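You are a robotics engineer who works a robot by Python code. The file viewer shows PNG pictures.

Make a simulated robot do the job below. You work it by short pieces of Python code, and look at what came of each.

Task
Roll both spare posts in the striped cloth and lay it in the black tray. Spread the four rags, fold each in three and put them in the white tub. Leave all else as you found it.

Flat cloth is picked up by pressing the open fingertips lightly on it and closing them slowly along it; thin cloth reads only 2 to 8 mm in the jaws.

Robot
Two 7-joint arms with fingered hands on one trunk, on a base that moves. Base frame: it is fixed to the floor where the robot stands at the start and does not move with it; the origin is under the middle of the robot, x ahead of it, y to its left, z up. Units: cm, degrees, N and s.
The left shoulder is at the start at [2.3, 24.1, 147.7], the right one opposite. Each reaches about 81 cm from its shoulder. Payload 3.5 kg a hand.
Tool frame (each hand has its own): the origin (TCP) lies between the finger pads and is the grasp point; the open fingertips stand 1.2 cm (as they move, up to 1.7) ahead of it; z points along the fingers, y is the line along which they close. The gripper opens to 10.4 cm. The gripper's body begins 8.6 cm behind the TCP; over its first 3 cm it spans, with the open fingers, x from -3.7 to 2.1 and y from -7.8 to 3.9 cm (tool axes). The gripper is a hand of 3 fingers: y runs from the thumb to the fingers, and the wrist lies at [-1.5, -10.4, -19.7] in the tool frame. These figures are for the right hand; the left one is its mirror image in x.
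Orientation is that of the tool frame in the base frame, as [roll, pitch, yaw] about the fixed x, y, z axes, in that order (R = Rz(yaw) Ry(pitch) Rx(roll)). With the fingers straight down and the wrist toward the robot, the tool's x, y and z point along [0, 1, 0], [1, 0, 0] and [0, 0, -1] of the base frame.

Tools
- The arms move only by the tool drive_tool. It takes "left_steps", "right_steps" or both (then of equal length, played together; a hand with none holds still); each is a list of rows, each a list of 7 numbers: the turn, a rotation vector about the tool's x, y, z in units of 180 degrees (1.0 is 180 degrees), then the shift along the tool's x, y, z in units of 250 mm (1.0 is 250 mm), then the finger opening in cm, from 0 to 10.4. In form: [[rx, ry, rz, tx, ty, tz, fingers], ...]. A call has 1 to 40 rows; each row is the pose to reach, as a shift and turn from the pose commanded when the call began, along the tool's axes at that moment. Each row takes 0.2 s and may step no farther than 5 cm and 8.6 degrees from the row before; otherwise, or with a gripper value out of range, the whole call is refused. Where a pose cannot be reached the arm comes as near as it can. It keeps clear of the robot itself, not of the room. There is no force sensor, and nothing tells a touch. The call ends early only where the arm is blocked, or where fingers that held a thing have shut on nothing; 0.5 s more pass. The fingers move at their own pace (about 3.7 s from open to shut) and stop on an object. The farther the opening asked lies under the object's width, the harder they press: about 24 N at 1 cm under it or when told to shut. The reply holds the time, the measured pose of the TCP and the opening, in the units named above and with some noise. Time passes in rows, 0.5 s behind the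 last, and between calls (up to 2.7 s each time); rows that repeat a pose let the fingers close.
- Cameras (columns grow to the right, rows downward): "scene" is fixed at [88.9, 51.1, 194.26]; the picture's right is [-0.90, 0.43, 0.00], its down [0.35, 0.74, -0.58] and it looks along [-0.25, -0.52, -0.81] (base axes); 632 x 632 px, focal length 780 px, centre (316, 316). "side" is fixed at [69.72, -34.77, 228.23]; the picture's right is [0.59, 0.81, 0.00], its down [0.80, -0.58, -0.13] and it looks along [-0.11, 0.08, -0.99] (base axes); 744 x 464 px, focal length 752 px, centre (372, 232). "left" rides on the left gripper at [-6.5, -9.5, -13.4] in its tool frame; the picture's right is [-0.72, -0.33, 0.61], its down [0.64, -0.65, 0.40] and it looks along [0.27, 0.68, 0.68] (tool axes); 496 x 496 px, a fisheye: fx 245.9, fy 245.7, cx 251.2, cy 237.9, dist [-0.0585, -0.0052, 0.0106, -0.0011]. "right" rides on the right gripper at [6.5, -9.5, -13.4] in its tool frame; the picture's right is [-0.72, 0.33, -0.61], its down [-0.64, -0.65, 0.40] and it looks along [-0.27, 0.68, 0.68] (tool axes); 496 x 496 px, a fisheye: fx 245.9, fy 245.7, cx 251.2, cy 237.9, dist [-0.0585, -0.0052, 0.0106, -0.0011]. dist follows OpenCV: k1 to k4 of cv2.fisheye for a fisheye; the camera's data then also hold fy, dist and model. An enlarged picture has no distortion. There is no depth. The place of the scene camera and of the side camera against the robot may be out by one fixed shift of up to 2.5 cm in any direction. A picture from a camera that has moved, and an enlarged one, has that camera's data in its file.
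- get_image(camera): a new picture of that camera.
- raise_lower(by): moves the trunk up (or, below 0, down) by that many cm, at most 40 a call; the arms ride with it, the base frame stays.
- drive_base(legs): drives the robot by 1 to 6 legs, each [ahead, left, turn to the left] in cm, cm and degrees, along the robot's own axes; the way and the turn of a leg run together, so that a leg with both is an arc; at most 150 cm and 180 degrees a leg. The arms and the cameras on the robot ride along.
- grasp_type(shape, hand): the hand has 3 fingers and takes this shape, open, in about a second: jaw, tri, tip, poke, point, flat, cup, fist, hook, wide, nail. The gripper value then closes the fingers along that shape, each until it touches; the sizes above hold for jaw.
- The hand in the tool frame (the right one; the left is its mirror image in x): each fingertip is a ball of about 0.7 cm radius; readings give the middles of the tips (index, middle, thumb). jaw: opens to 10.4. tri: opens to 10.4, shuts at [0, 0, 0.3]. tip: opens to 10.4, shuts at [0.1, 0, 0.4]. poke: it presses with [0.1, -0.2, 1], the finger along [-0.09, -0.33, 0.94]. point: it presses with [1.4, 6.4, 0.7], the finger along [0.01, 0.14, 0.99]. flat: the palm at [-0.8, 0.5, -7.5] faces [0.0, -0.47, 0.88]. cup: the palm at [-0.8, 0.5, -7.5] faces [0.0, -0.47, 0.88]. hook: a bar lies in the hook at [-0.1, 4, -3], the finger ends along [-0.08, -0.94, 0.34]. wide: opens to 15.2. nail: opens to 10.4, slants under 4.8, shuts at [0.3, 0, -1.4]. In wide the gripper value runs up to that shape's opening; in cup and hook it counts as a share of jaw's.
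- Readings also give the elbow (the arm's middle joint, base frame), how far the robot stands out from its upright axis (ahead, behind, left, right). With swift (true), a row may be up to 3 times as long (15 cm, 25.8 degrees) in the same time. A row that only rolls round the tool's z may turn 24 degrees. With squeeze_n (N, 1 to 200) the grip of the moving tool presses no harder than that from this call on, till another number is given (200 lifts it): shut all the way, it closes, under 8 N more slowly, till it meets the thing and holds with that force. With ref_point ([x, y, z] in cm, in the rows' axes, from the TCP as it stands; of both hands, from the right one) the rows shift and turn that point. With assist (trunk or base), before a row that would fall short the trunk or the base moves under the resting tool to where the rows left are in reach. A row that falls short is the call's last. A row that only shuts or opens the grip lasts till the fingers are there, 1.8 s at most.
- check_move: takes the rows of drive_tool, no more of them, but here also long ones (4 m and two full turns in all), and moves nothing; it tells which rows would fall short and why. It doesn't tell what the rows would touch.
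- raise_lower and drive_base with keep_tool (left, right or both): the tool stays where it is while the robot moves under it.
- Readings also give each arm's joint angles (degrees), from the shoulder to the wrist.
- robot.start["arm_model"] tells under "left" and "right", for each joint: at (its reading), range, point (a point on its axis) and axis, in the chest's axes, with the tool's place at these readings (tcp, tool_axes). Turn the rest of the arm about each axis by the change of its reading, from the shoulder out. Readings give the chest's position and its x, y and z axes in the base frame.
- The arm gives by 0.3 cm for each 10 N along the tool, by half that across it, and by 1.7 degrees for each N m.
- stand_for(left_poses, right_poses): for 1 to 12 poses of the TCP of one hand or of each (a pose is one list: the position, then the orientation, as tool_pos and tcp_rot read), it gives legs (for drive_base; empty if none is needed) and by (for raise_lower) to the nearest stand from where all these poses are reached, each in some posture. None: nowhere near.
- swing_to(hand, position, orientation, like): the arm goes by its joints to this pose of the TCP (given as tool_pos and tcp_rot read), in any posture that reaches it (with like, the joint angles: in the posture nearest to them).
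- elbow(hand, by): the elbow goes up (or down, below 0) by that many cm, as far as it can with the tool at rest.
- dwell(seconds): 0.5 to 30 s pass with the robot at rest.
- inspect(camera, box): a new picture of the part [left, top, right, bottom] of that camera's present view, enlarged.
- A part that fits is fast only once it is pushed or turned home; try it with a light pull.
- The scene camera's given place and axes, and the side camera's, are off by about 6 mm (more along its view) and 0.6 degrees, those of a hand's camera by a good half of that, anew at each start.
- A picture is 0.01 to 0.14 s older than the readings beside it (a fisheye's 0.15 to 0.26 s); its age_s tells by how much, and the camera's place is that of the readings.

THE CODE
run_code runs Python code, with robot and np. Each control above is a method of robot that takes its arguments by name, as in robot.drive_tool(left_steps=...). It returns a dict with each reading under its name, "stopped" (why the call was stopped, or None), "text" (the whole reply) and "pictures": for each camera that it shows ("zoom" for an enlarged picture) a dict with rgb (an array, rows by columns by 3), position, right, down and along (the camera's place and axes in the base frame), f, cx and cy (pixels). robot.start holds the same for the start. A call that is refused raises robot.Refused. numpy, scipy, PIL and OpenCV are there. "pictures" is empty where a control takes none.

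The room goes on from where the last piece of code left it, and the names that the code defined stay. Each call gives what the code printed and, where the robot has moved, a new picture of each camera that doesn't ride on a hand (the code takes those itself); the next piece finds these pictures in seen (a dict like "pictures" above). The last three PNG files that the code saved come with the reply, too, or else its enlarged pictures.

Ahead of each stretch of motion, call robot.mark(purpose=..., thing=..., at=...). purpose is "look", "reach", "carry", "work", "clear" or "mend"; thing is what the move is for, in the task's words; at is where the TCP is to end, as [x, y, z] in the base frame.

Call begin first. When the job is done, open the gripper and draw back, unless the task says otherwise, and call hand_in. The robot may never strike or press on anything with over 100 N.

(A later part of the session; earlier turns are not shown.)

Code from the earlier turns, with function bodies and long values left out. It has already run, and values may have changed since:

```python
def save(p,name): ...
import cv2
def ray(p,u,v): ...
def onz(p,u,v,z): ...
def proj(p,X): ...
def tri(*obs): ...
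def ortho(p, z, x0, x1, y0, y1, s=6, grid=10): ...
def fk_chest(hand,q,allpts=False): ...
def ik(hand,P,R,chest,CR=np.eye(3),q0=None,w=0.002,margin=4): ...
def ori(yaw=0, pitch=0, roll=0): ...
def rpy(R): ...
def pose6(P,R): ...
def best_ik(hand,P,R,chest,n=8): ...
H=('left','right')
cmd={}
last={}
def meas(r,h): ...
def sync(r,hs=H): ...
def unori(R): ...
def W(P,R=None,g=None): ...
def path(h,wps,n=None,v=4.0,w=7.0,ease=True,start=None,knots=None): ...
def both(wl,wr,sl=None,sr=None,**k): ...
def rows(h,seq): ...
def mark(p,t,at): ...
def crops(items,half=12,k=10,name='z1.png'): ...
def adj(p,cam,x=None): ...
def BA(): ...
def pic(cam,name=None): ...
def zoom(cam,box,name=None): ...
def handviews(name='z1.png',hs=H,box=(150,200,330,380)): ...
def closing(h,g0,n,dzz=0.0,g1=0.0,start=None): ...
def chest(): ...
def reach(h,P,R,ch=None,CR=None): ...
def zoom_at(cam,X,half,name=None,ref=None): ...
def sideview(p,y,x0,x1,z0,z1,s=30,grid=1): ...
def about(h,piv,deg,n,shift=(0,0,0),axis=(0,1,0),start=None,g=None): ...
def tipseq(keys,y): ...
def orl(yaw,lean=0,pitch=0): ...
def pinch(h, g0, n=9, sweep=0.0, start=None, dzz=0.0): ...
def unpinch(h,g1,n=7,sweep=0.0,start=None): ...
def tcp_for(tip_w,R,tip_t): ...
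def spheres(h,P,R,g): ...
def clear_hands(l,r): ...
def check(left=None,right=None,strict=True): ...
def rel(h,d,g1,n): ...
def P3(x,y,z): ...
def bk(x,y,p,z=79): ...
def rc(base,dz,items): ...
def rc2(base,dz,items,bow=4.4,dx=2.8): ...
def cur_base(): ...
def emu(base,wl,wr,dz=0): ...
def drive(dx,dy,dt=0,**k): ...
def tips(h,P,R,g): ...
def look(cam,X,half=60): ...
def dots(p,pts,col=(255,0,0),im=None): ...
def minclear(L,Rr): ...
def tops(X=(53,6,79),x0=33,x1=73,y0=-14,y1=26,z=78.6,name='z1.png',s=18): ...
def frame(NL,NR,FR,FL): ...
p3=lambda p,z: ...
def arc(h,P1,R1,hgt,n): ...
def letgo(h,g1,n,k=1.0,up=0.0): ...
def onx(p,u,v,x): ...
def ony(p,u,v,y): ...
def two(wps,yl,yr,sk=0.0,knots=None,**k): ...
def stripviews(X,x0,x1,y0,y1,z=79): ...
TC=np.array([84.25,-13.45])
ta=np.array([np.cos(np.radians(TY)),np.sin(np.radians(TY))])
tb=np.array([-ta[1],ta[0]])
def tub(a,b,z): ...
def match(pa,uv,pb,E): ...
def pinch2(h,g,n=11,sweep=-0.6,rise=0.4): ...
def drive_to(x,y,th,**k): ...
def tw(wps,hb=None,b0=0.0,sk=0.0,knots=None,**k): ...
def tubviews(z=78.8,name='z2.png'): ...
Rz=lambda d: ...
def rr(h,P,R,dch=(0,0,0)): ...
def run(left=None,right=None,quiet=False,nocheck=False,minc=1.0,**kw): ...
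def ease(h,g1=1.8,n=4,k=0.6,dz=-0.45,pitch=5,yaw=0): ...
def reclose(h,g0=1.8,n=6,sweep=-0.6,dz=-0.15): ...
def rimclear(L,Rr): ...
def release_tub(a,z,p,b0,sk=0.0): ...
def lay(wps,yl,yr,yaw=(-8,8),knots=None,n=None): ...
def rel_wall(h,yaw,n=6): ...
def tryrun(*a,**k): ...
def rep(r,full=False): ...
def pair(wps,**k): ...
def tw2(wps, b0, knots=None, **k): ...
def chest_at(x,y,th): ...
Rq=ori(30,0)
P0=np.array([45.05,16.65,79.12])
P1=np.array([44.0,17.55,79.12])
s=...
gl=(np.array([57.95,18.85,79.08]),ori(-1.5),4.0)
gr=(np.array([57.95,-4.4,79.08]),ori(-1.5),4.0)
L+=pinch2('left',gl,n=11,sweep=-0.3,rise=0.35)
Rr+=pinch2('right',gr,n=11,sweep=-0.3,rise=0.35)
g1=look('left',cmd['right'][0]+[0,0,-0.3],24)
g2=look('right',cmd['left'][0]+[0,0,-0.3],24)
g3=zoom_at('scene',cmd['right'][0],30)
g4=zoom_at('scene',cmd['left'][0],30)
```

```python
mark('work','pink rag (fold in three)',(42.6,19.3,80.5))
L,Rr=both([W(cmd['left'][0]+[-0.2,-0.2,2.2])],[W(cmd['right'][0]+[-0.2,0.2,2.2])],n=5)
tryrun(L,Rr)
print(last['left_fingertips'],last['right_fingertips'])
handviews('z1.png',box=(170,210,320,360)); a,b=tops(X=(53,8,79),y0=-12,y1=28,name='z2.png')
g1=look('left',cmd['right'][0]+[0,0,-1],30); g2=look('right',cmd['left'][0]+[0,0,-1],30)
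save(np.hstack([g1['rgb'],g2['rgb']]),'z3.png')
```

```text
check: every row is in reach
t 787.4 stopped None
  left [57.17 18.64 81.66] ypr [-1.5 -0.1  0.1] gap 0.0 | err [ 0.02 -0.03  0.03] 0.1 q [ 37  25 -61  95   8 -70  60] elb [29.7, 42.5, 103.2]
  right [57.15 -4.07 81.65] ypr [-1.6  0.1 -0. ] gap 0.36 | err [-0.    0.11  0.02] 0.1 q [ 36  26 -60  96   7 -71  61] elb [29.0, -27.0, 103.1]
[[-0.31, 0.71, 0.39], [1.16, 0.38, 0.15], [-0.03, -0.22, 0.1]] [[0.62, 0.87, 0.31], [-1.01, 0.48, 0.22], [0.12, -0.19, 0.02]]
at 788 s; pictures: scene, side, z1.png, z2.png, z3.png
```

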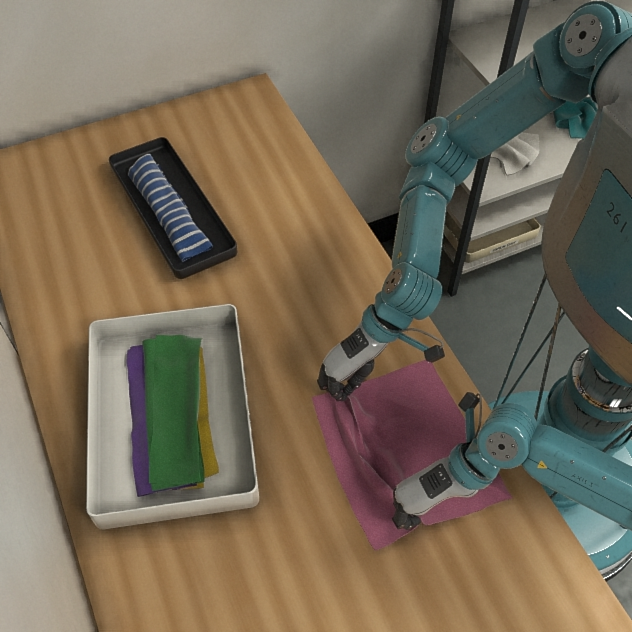

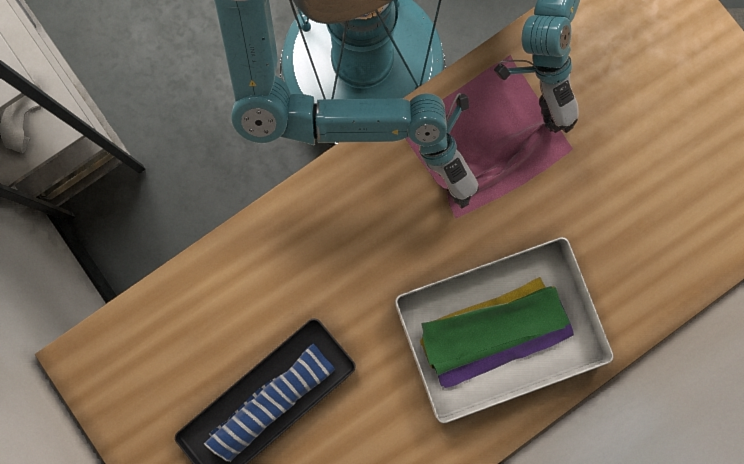

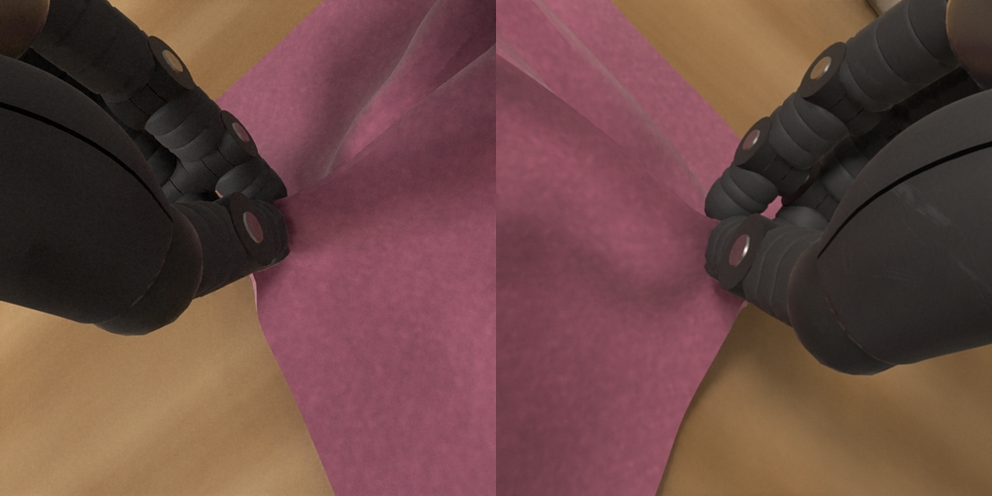

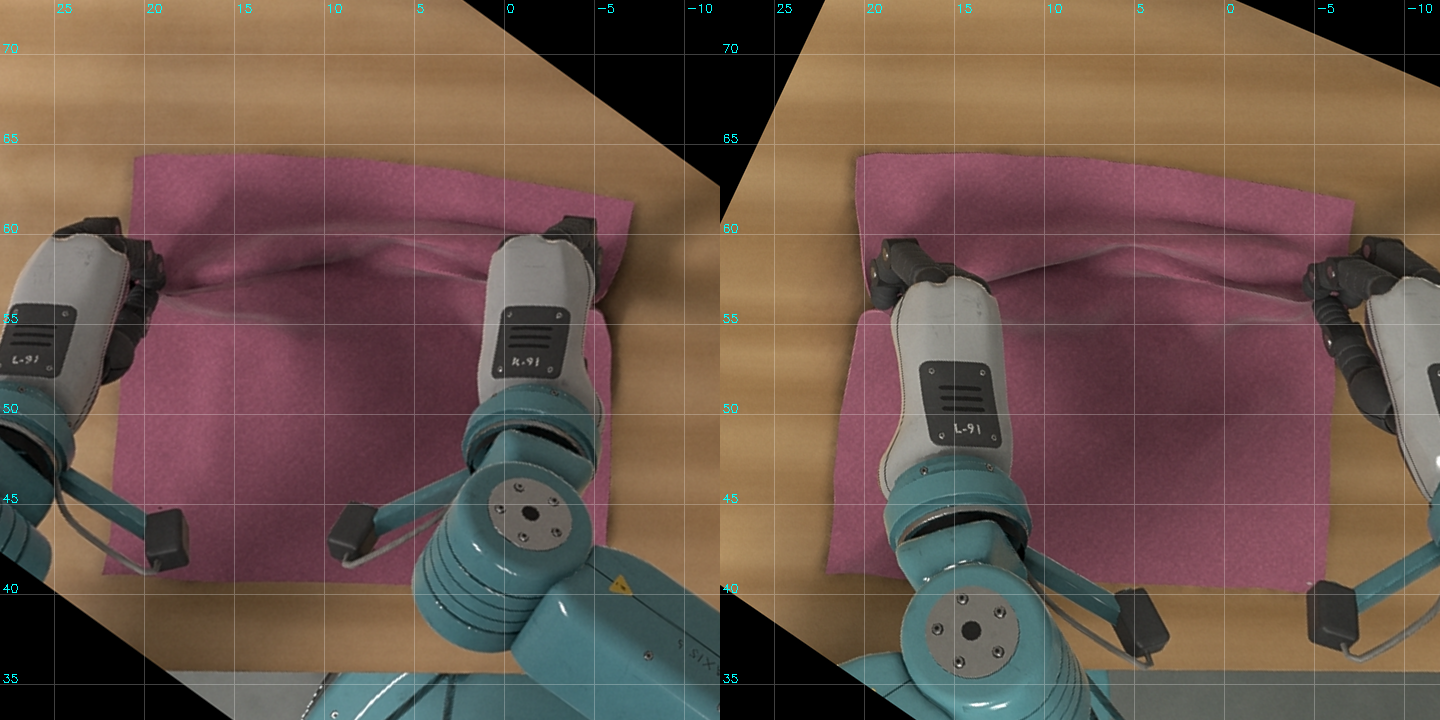

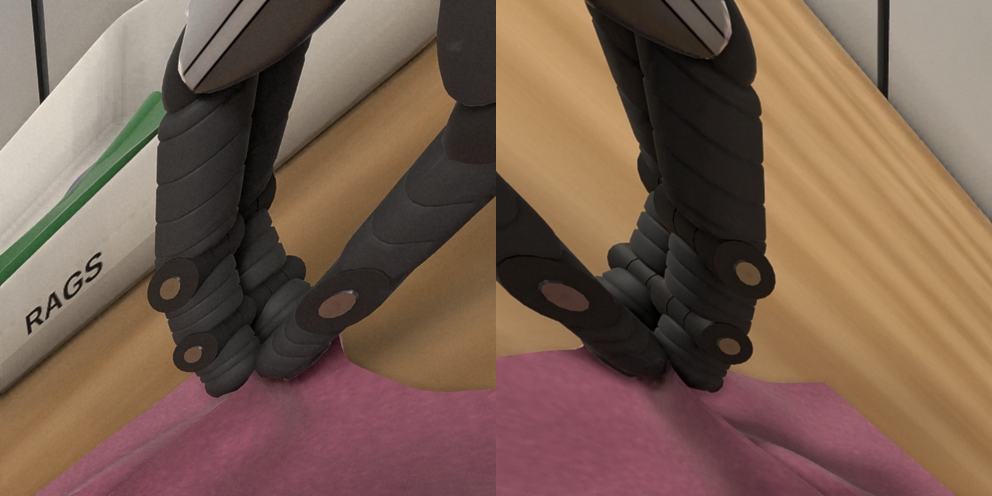

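```python
L=arc('left',(42.7,19.3,80.5),ori(-2,10),5.2,14); Rr=arc('right',(41.8,-3.45,80.5),ori(-2,10),5.2,14)
tryrun(L,Rr)
print(last['left_fingertips'],last['right_fingertips'])
a,b=tops(X=(48,8,79),x0=33,x1=63,y0=-10,y1=28,name='z2.png'); handviews('z1.png',box=(120,170,340,390))
g1=look('left',cmd['right'][0]+[2,0,-1],36); g2=look('right',cmd['left'][0]+[2,0,-1],36)
save(np.hstack([g1['rgb'],g2['rgb']]),'z3.png')
```

```text
check: every row is in reach
t 790.8 stopped None
  left [42.7  19.29 80.54] ypr [-1.9 10.1  0. ] gap 0.0 | err [ 0.   -0.01  0.04] 0.1 q [ 17  36 -71 120 -23 -75  78] elb [19.8, 47.5, 101.4]
  right [41.79 -3.33 80.58] ypr [-2.1 10.  -0. ] gap 0.07 | err [-0.01  0.12  0.08] 0.1 q [ 16  34 -71 120 -25 -80  80] elb [19.1, -30.7, 100.8]
[[-0.31, 0.71, 0.39], [1.16, 0.38, 0.15], [0.04, -0.28, 0.1]] [[0.15, 0.81, 0.34], [-1.01, 0.48, 0.22], [-0.08, -0.22, 0.14]]
at 791 s; pictures: scene, side, z2.png, z1.png, z3.png
```

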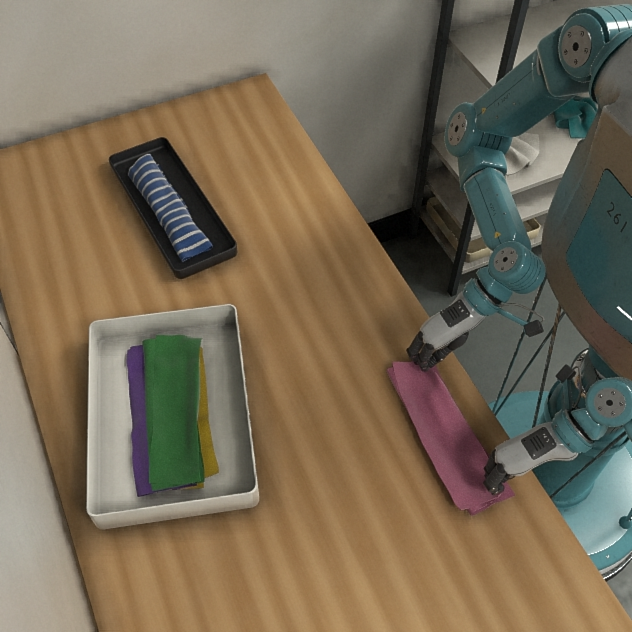

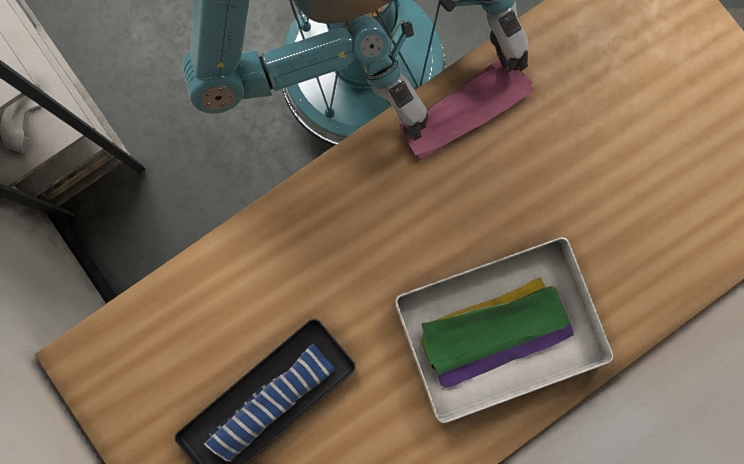

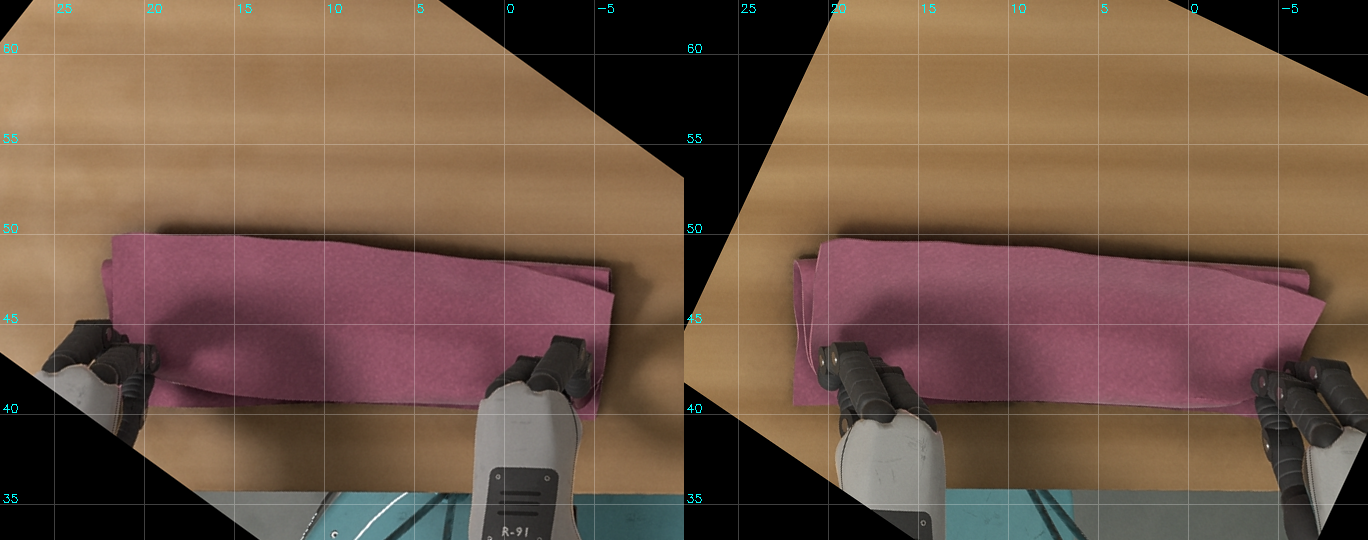

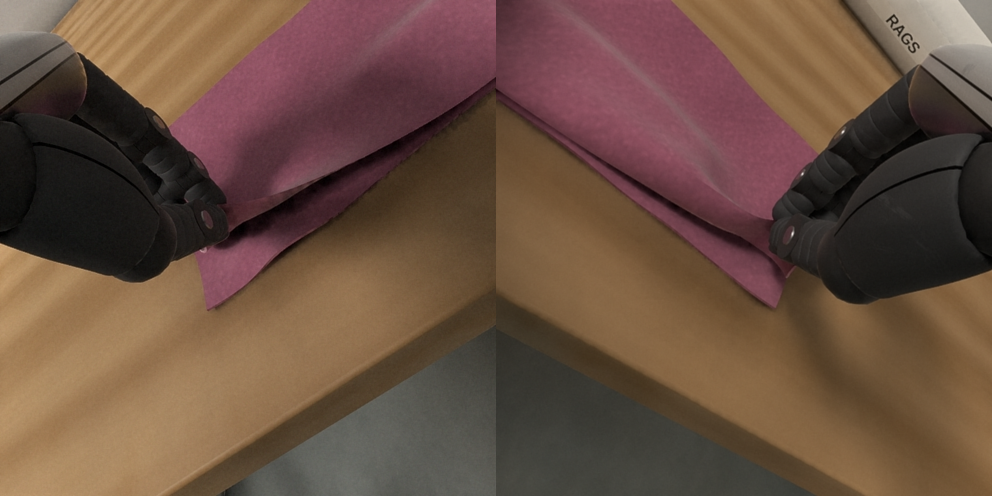

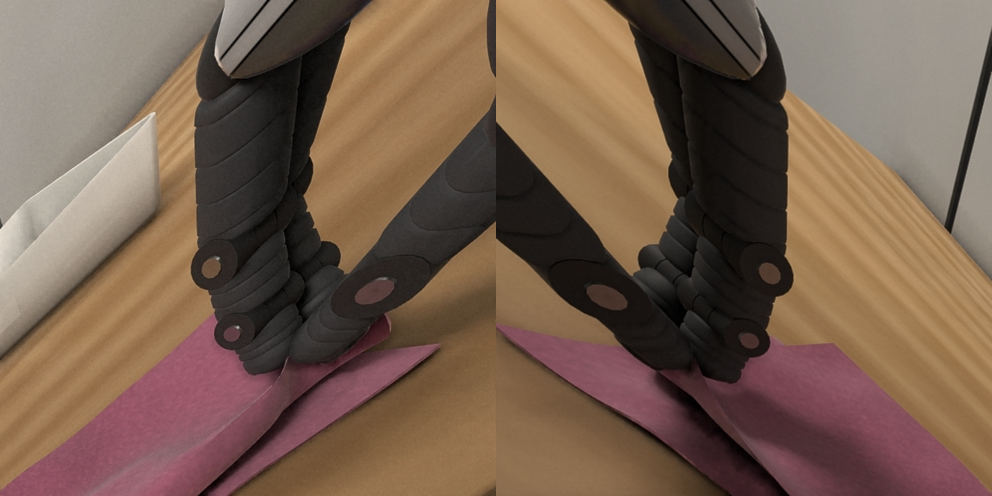

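```python
tryrun(ease('left',1.6,4,0.2,-0.6,4,-2),ease('right',1.8,4,0.0,-0.6,4,-2))
handviews('z1.png',box=(170,210,320,360)); a,b=tops(X=(48,8,79),x0=33,x1=63,y0=-10,y1=28,name='z2.png')
g1=look('left',cmd['right'][0]+[1,0,-1],30); g2=look('right',cmd['left'][0]+[1,0,-1],30)
save(np.hstack([g1['rgb'],g2['rgb']]),'z3.png')
```

```text
check: every row is in reach
t 792.1 stopped None
  left [42.87 19.24 79.92] ypr [-1.9  4.1  0.1] gap 1.51 | err [ 0.01 -0.05  0.02] 0.2 q [ 19  35 -69 118 -14 -77  74] elb [20.9, 47.1, 101.4]
  right [41.73 -3.38 79.86] ypr [-2.1  4.  -0.1] gap 1.83 | err [-0.07  0.07 -0.04] 0.1 q [ 17  34 -69 119 -17 -80  77] elb [20.0, -30.5, 100.8]
at 792 s; pictures: scene, side, z1.png, z2.png, z3.png
```

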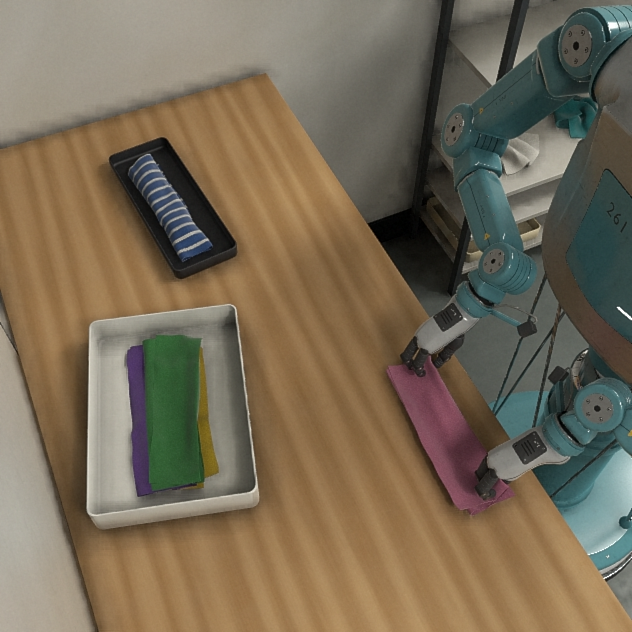

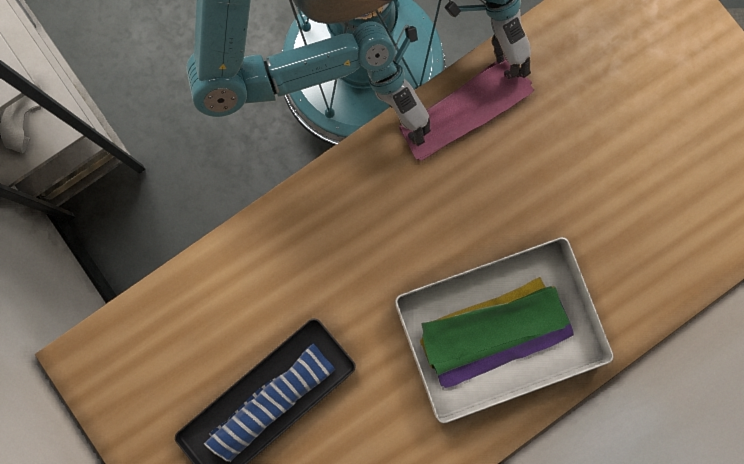

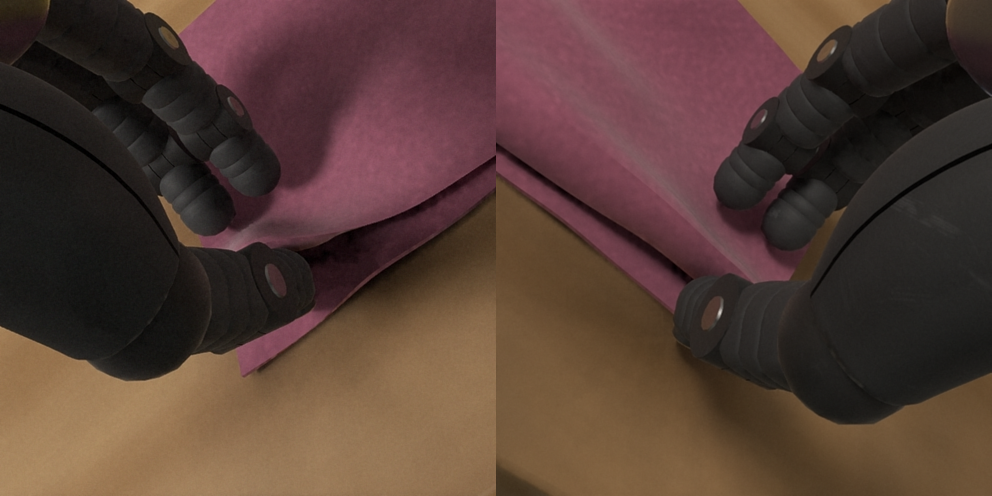

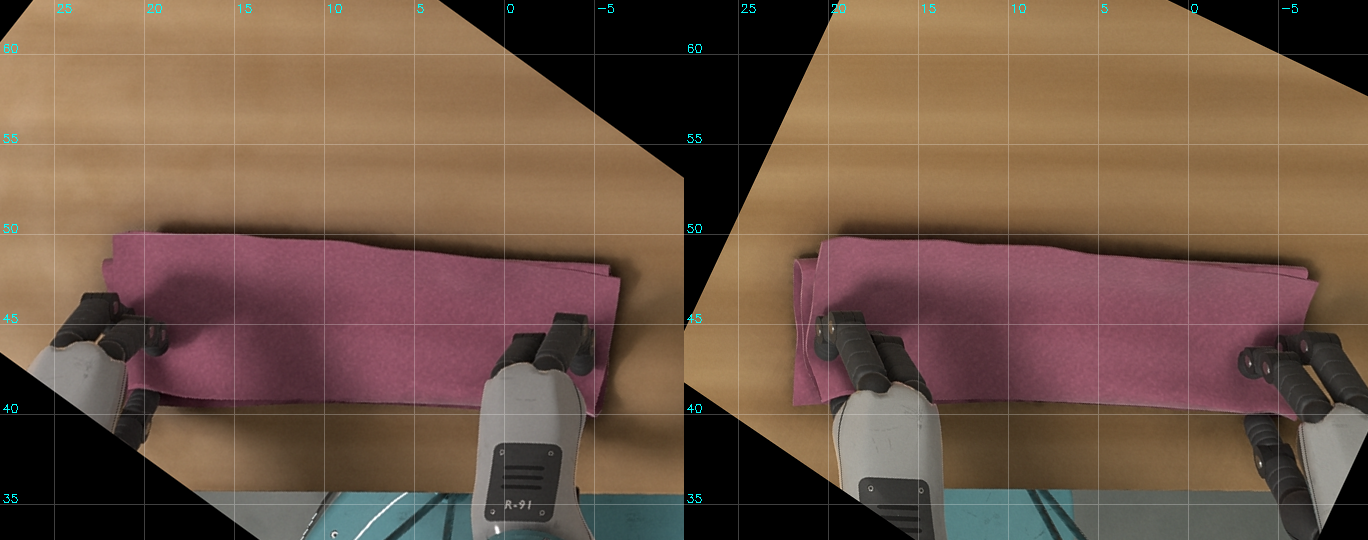

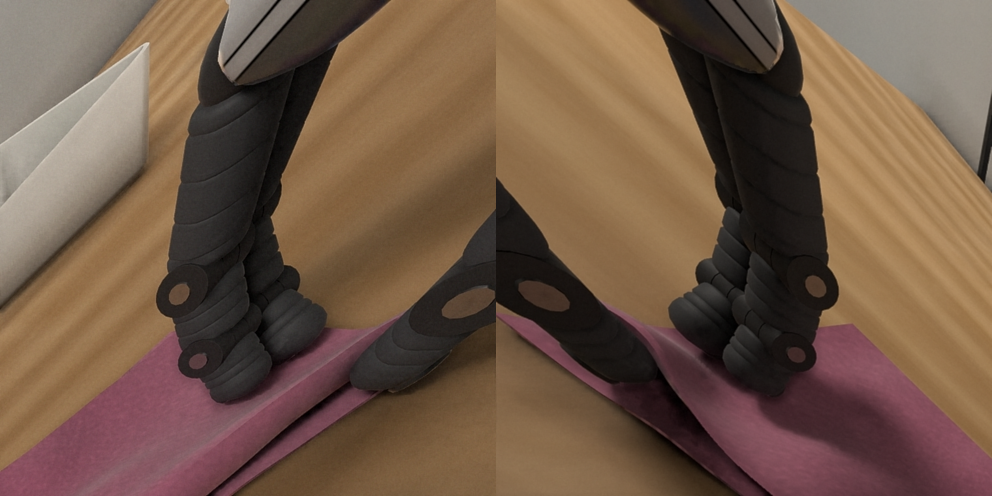

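```python
L=reclose('left',1.6,7,-0.5,-0.15); Rr=reclose('right',1.8,7,-0.3,-0.22)
L+=[L[-1]]; Rr+=[Rr[-1]]
mark('reach','pink rag',cmd['left'][0])
tryrun(L,Rr,squeeze_n=20)
print(last['left_fingertips'],last['right_fingertips'])
handviews('z1.png',box=(170,210,320,360))
g1=look('left',cmd['right'][0]+[1,0,-1],30); g2=look('right',cmd['left'][0]+[1,0,-1],30)
save(np.hstack([g1['rgb'],g2['rgb']]),'z3.png')
```

```text
check: every row is in reach
t 795.5 stopped None
  left [42.51 19.24 79.8 ] ypr [-1.9  4.1  0.1] gap 0.32 | err [ 0.05 -0.07  0.05] 0.2 q [ 18  35 -69 119 -14 -77  74] elb [20.7, 47.1, 101.4]
  right [41.52 -3.36 79.62] ypr [-2.1  4.1 -0.1] gap 0.55 | err [-0.01  0.08 -0.06] 0.2 q [ 17  33 -69 119 -17 -80  77] elb [19.8, -30.5, 100.8]
[[-0.44, 0.93, 0.37], [1.03, 0.6, 0.27], [0.11, -0.39, 0.18]] [[0.7, 0.87, 0.3], [-1.06, 0.86, 0.28], [0.08, -0.54, 0.13]]
at 796 s; pictures: scene, side, z1.png, z3.png
```

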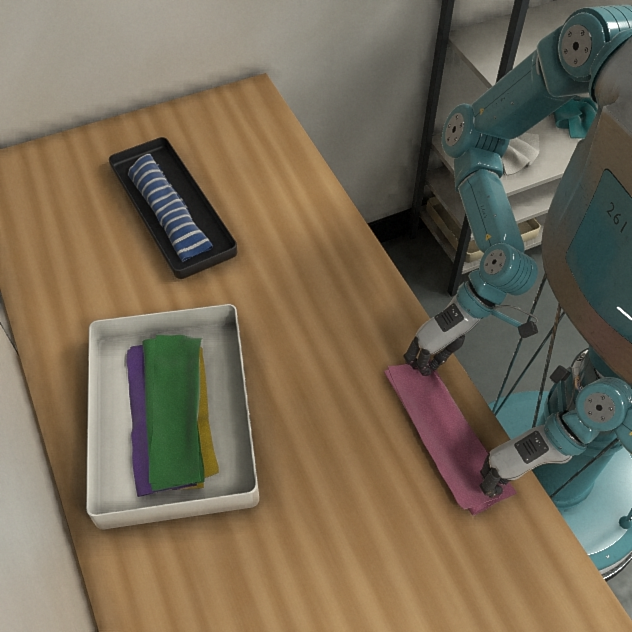

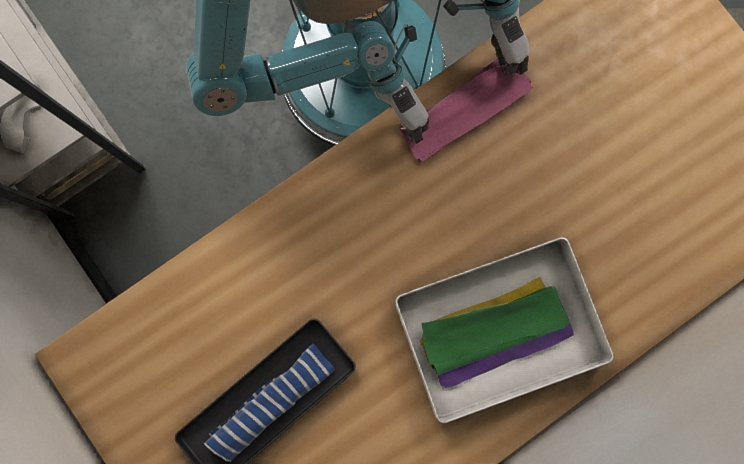

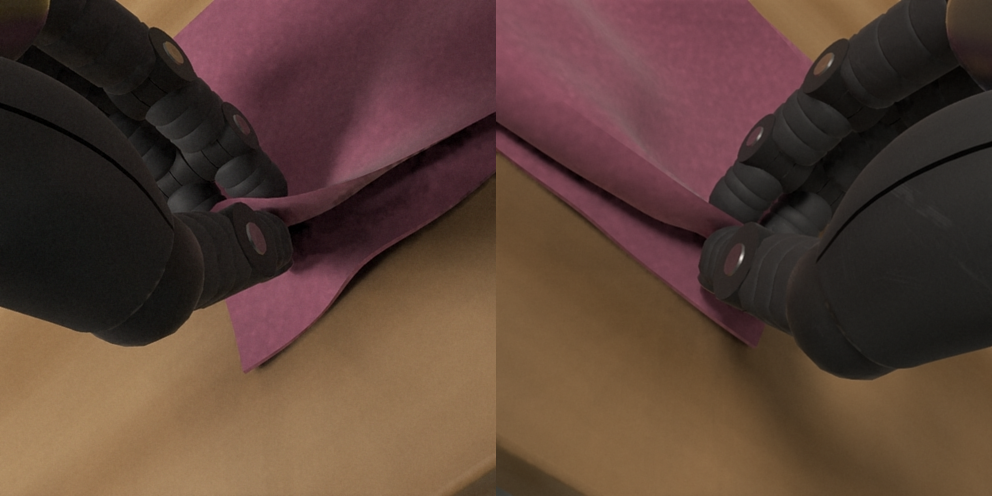

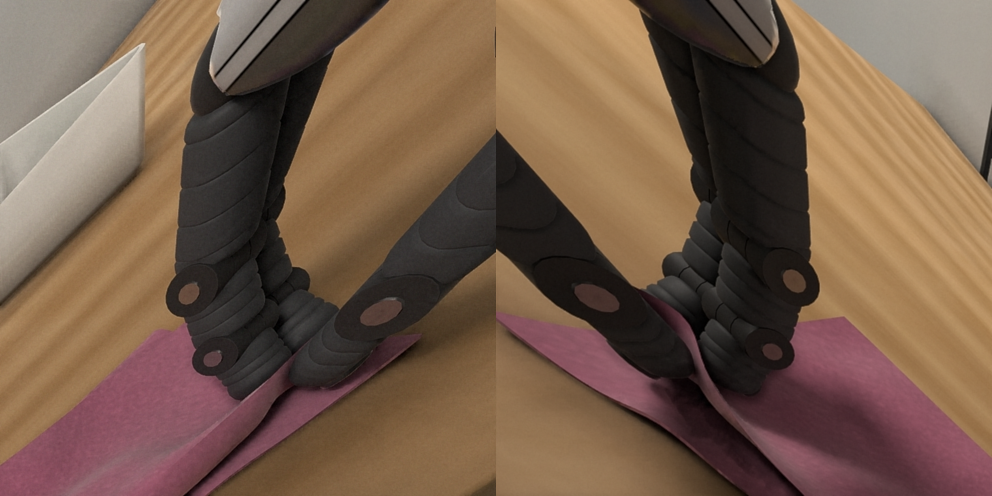

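```python
mark('carry','pink rag',tub(-2,11,84))
HB=11.35
e=np.array([np.sin(np.radians(2.5)),np.cos(np.radians(2.5)),0])*HB
def pair(wps,**k): return both([W(np.array([x,y,z])+e,ori(-2.5,p)) for x,y,z,p in wps],[W(np.array([x,y,z])-e,ori(-2.5,p)) for x,y,z,p in wps],**k)
L,Rr=pair([(46.3,7.9,88,8),(52,7.9,97.5,12),(58,7.8,106.5,16)],n=13)
tryrun(L,Rr)
print(last['left_fingertips'],last['right_fingertips'])
zs=zoom_at('scene',[58,8,96],100,'z1.png'); zd=zoom_at('side',[58,8,96],75,'z2.png')
zl=pic('left'); zr=pic('right'); save(np.hstack([zl['rgb'],zr['rgb']]),'z3.png')
```

```text
check: every row is in reach
t 798.7 stopped None
  left [ 58.5   19.06 106.55] ypr [-2.3 15.8 -0.2] gap 0.32 | err [ 0.   -0.08  0.05] 0.3 q [ 51  28 -49 125  14 -98  55] elb [34.8, 44.1, 108.8]
  right [ 57.5   -3.51 106.5 ] ypr [-2.5 15.9 -0.1] gap 0.5 | err [-0.    0.03  0.  ] 0.1 q [  50   25  -50  126    9 -103   57] elb [34.5, -26.9, 107.9]
[[-0.44, 0.93, 0.37], [1.03, 0.6, 0.27], [0.11, -0.39, 0.18]] [[0.44, 0.92, 0.35], [-1.06, 0.86, 0.28], [-0.06, -0.46, 0.25]]
at 800 s; pictures: scene, side, z1.png, z2.png, z3.png
```

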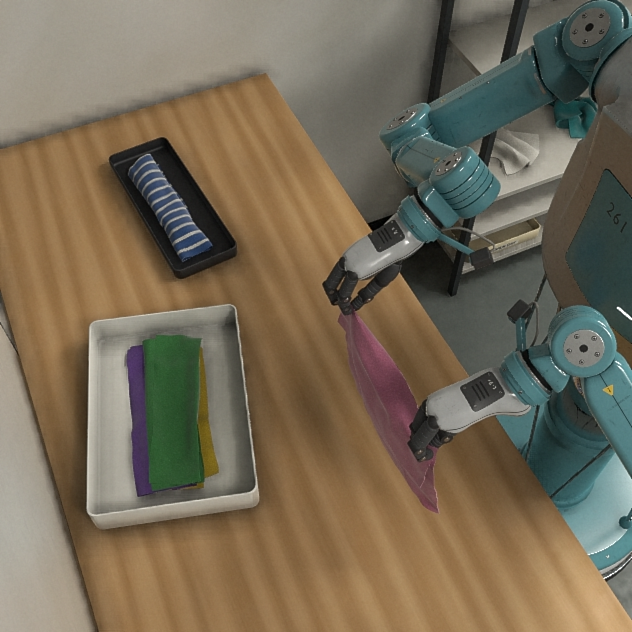

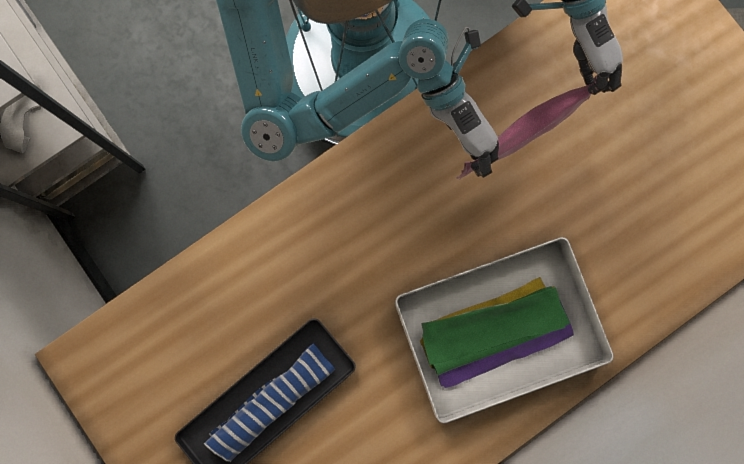

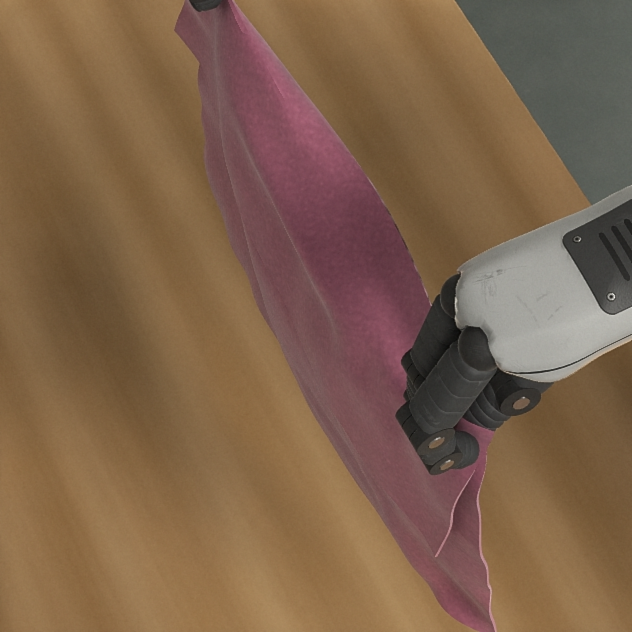

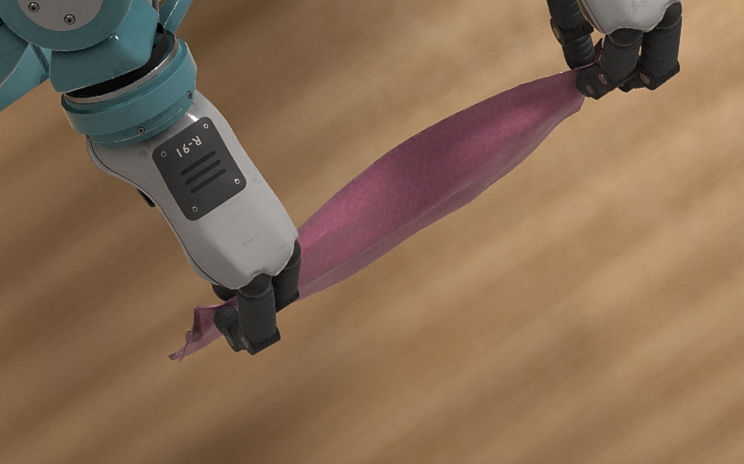

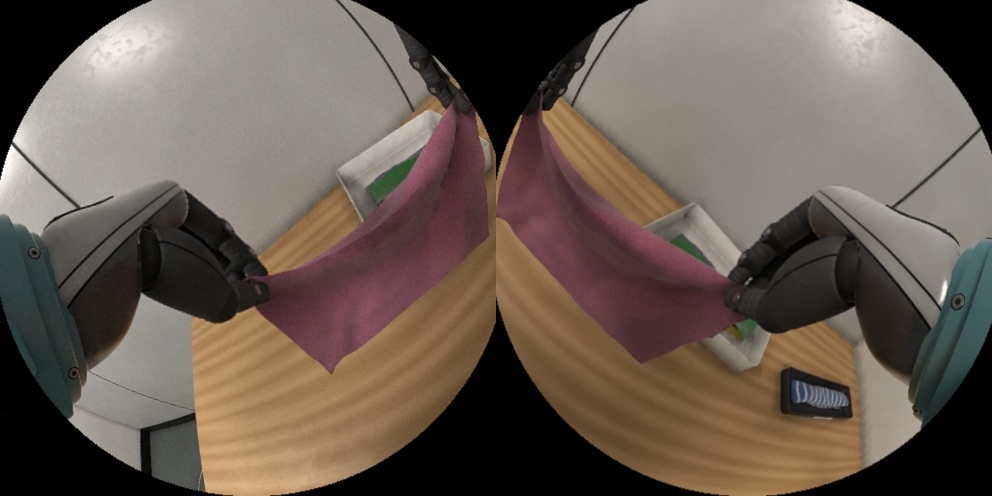

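```python
zs2=zoom_at('scene',[58,19,92],45,'z1.png')
zl3=look('left',(58,20,90),50); zr3=look('right',(58,-5,90),50); zl4=look('left',(58,-5,90),40); zr4=look('right',(58,19,90),40)
save(np.vstack([np.hstack([zl3['rgb'],zr3['rgb']]),np.hstack([zl4['rgb'],zr4['rgb']])]),'z3.png')
print('BL',tri((zl,331,374),(zs,495,634)))
print('BR',tri((zl,488,236),(zr,643-496,363)), tri((zr,643-496,363),(zd,170,357)))
print('far R',tri((zs,175,29),(zd,199,309)),tri((zs,175,29),(zd,170,357)))
```

```text
BL (array([56.43, 22.58, 90.15]), [0.0, 0.0])
BR (array([56.18, -4.36, 87.73]), [0.03, 0.03]) (array([56.24, -4.25, 87.89]), [0.11, 0.11])
far R (array([ 57.64,  -4.71, 102.06]), [1.21, 1.21]) (array([57.63, -6.68, 99.08]), [0.24, 0.24])
at 800 s; pictures: z1.png, z3.png
```

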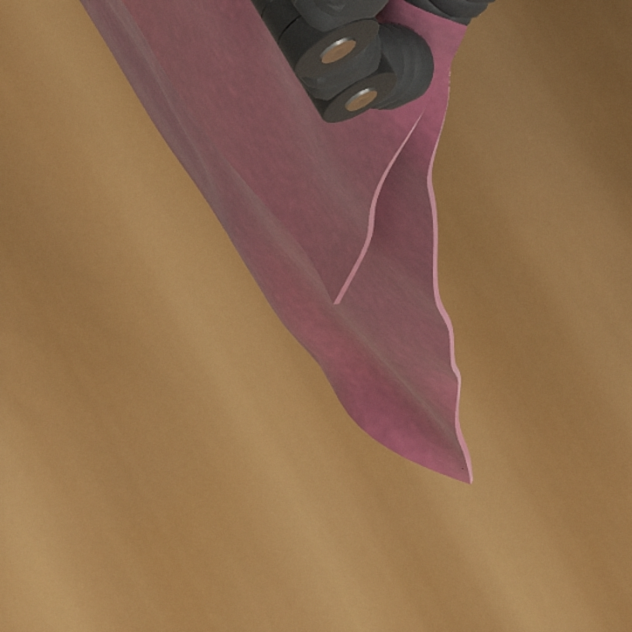

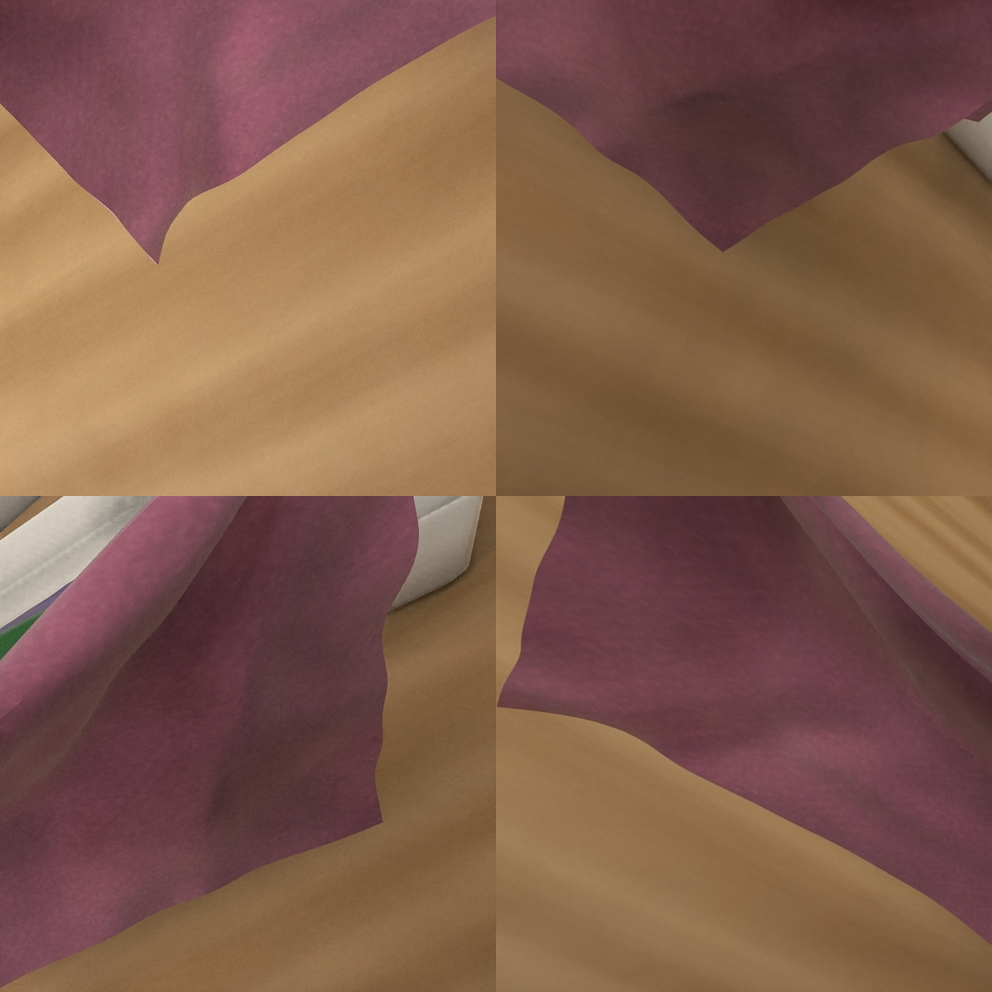

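```python
for uv in [(230,181),(330,115),(420,60)]:
    print(match(zl3,uv,zr4,[(2,211),(130,238),(190,275),(320,335),(420,393),(496,448)]))
r=drive_to(17.3,-8,-8)
print([( (cmd[h][0][:2]-TC)@ta,(cmd[h][0][:2]-TC)@tb) for h in H])
ts,td=tubviews(81.5)
g1=look('left',tub(0,0,81.5),90); g2=look('right',tub(0,0,81.5),90); save(np.hstack([g1['rgb'],g2['rgb']]),'z3.png')
# plane sweep on the cloth's texture
def sweep(pa,pb,a,b,half=1.6):
    best=[]
    for z in np.arange(78.5,84.01,0.1):
        A_,B_=np.meshgrid(np.linspace(a-half*0.6,a+half*0.6,24),np.linspace(b-2*half,b+2*half,80),indexing='ij')
        P=np.concatenate([TC+A_.reshape(-1,1)*ta+B_.reshape(-1,1)*tb,np.full((A_.size,1),z)],1); v=[]
        for p in (pa,pb):
            uv=proj(p,P).reshape(A_.shape+(2,)).astype(np.float32); im=cv2.remap(p['rgb'].astype(np.float32).mean(2),uv[...,0],uv[...,1],cv2.INTER_LINEAR)
            im=cv2.GaussianBlur(im,(0,0),1)-cv2.GaussianBlur(im,(0,0),5); v.append((im-im.mean())/im.std())
        best.append(((v[0]*v[1]).mean(),z))
    return tuple(round(float(x),2) for x in max(best))
t1=zoom_at('scene',tub(0,-1,81.5),90); t2=zoom_at('side',tub(0,-1,81.5),60)
for a in (-2.8,0,2.6): print(a,[sweep(t1,t2,a,b) for b in (9,3,-3,-10)])
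save(t1,'z1.png')
```

```text
(array([55.74, 17.97, 93.58]), [0.0, 0.0])
(array([56.47, 14.41, 92.03]), [0.0, 0.0])
(array([53.38, 11.77, 98.87]), [0.0, 0.0])
t 802.2 stopped None
  left [ 68.72  -3.66 106.48] ypr [-10.5  16.1   0.2] gap 0.32 | err [0. 0. 0.] 0.0 q [ 51  28 -50 126  13 -98  55] elb [48.7, 24.5, 108.8]
  right [ 64.55 -25.93 106.43] ypr [-10.5  15.9   0. ] gap 0.5 | err [0. 0. 0.] 0.0 q [  50   25  -50  127    9 -103   57] elb [38.5, -45.9, 107.9]
[17.24, -7.62, -8.2]
[(np.float64(-17.653503264709165), np.float64(5.037739818897244)), (np.float64(-15.405443724579753), np.float64(-17.507504209589854))]
-2.8 [(0.33, 80.8), (0.52, 81.7), (0.45, 80.5), (0.34, 80.7)]
0 [(0.55, 80.0), (0.6, 80.0), (0.59, 80.1), (0.5, 80.3)]
2.6 [(0.72, 80.6), (0.92, 81.0), (0.8, 80.6), (0.91, 80.4)]
at 804 s; pictures: scene, side, z2.png, z3.png, z1.png
```

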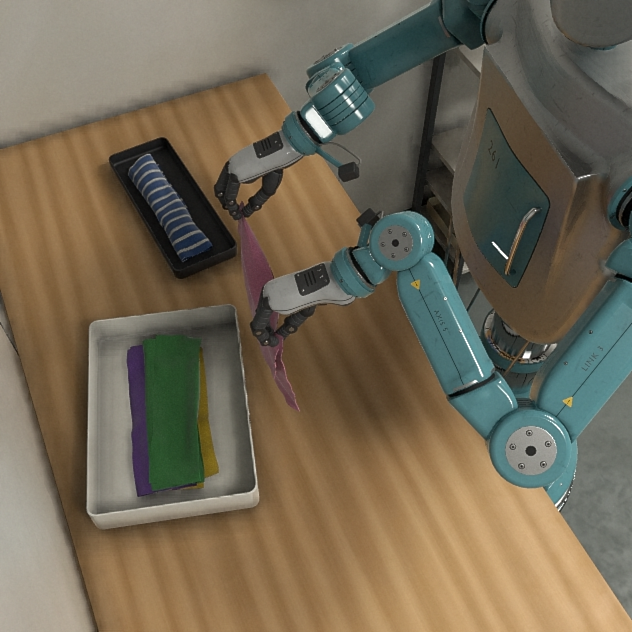

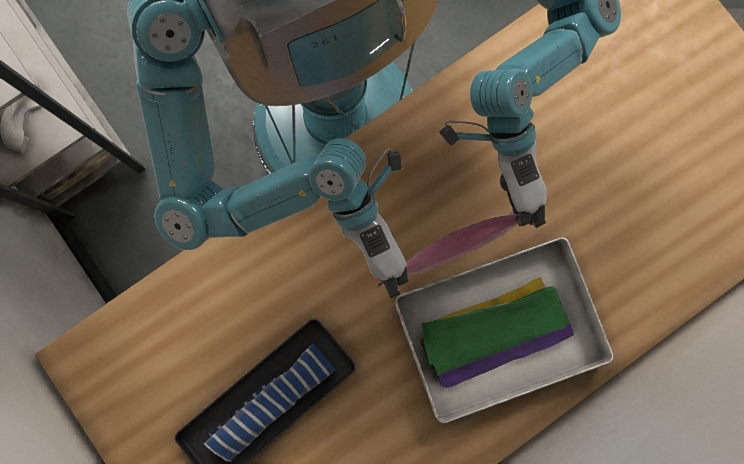

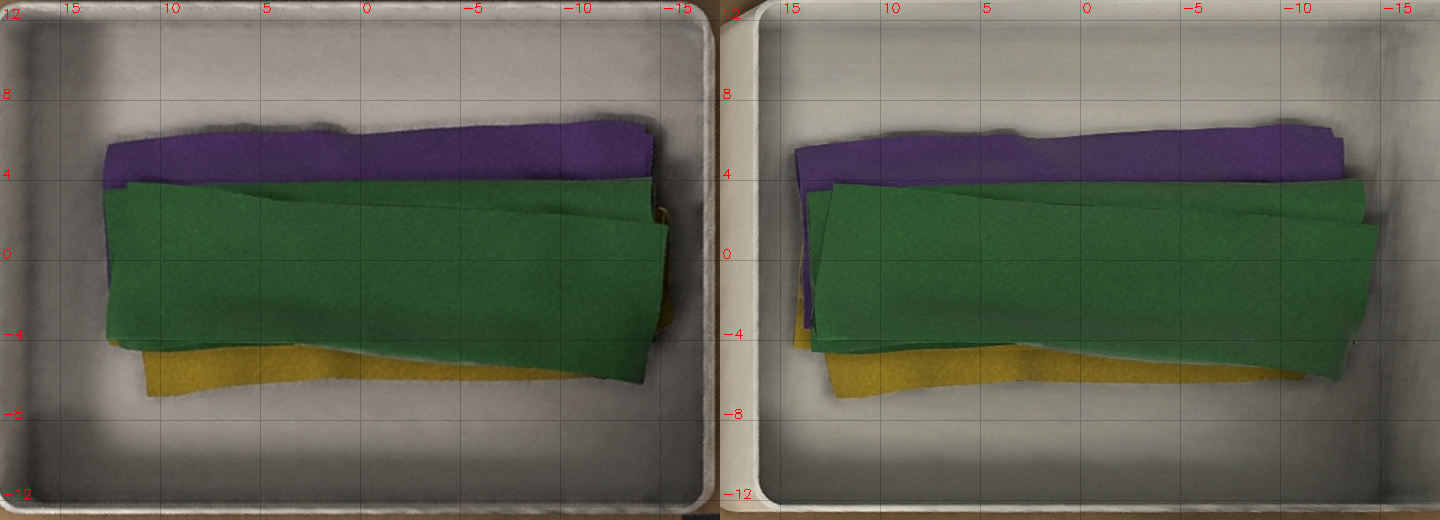

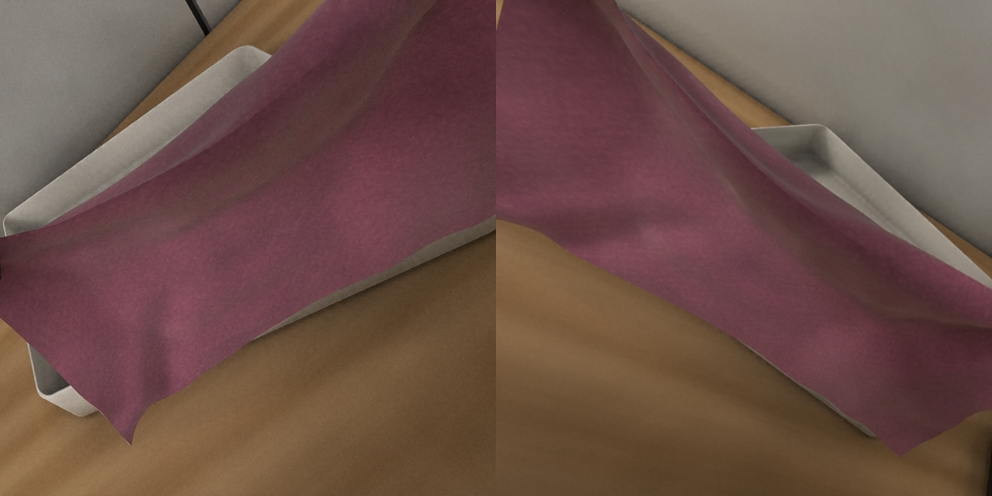

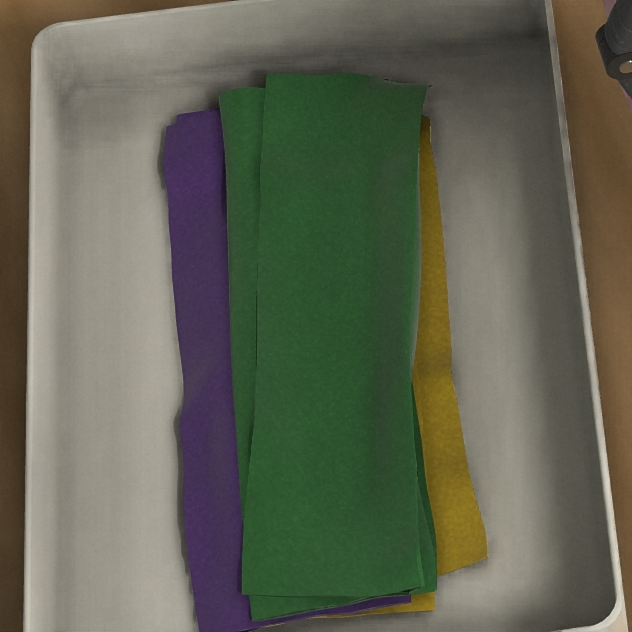

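```python
HB=11.55; B0=-0.9
wps=[(-9.5,105.3,16,0,1.1),(-4.0,100.3,16,0,1.15),(-2.2,98.5,17,0,1.15),(0.0,96.3,19,0,1.15),(4.4,90.7,24,-0.3,0.9),(4.7,88.4,24,-0.3,0.7)]
L,Rr=tw2(wps,B0,knots=[3.2,2.4,1.3,1.5,2.8,1.3],n=19)
print(rimclear(L,Rr))
tryrun(L,Rr)
ts,td=tubviews(80.8)
save(np.hstack([look('left',tub(-1,6,82),90)['rgb'],look('right',tub(-1,-7,82),90)['rgb']]),'z3.png')
```

```text
5.09
check: every row is in reach
t 808.2 stopped None
  left [91.43 -4.51 87.7 ] ypr [-16.5  24.1   0. ] gap 0.31 | err [-0.03 -0.02  0.  ] 0.2 q [ 56   7 -48  38   7 -21  38] elb [50.7, 13.4, 109.4]
  right [ 85.51 -26.71  89.05] ypr [-16.2  24.1   0. ] gap 0.49 | err [-0.05  0.07 -0.05] 0.1 q [ 55   2 -57  48 -16 -47  72] elb [43.2, -34.5, 108.6]
at 808 s; pictures: scene, side, z2.png, z3.png
```

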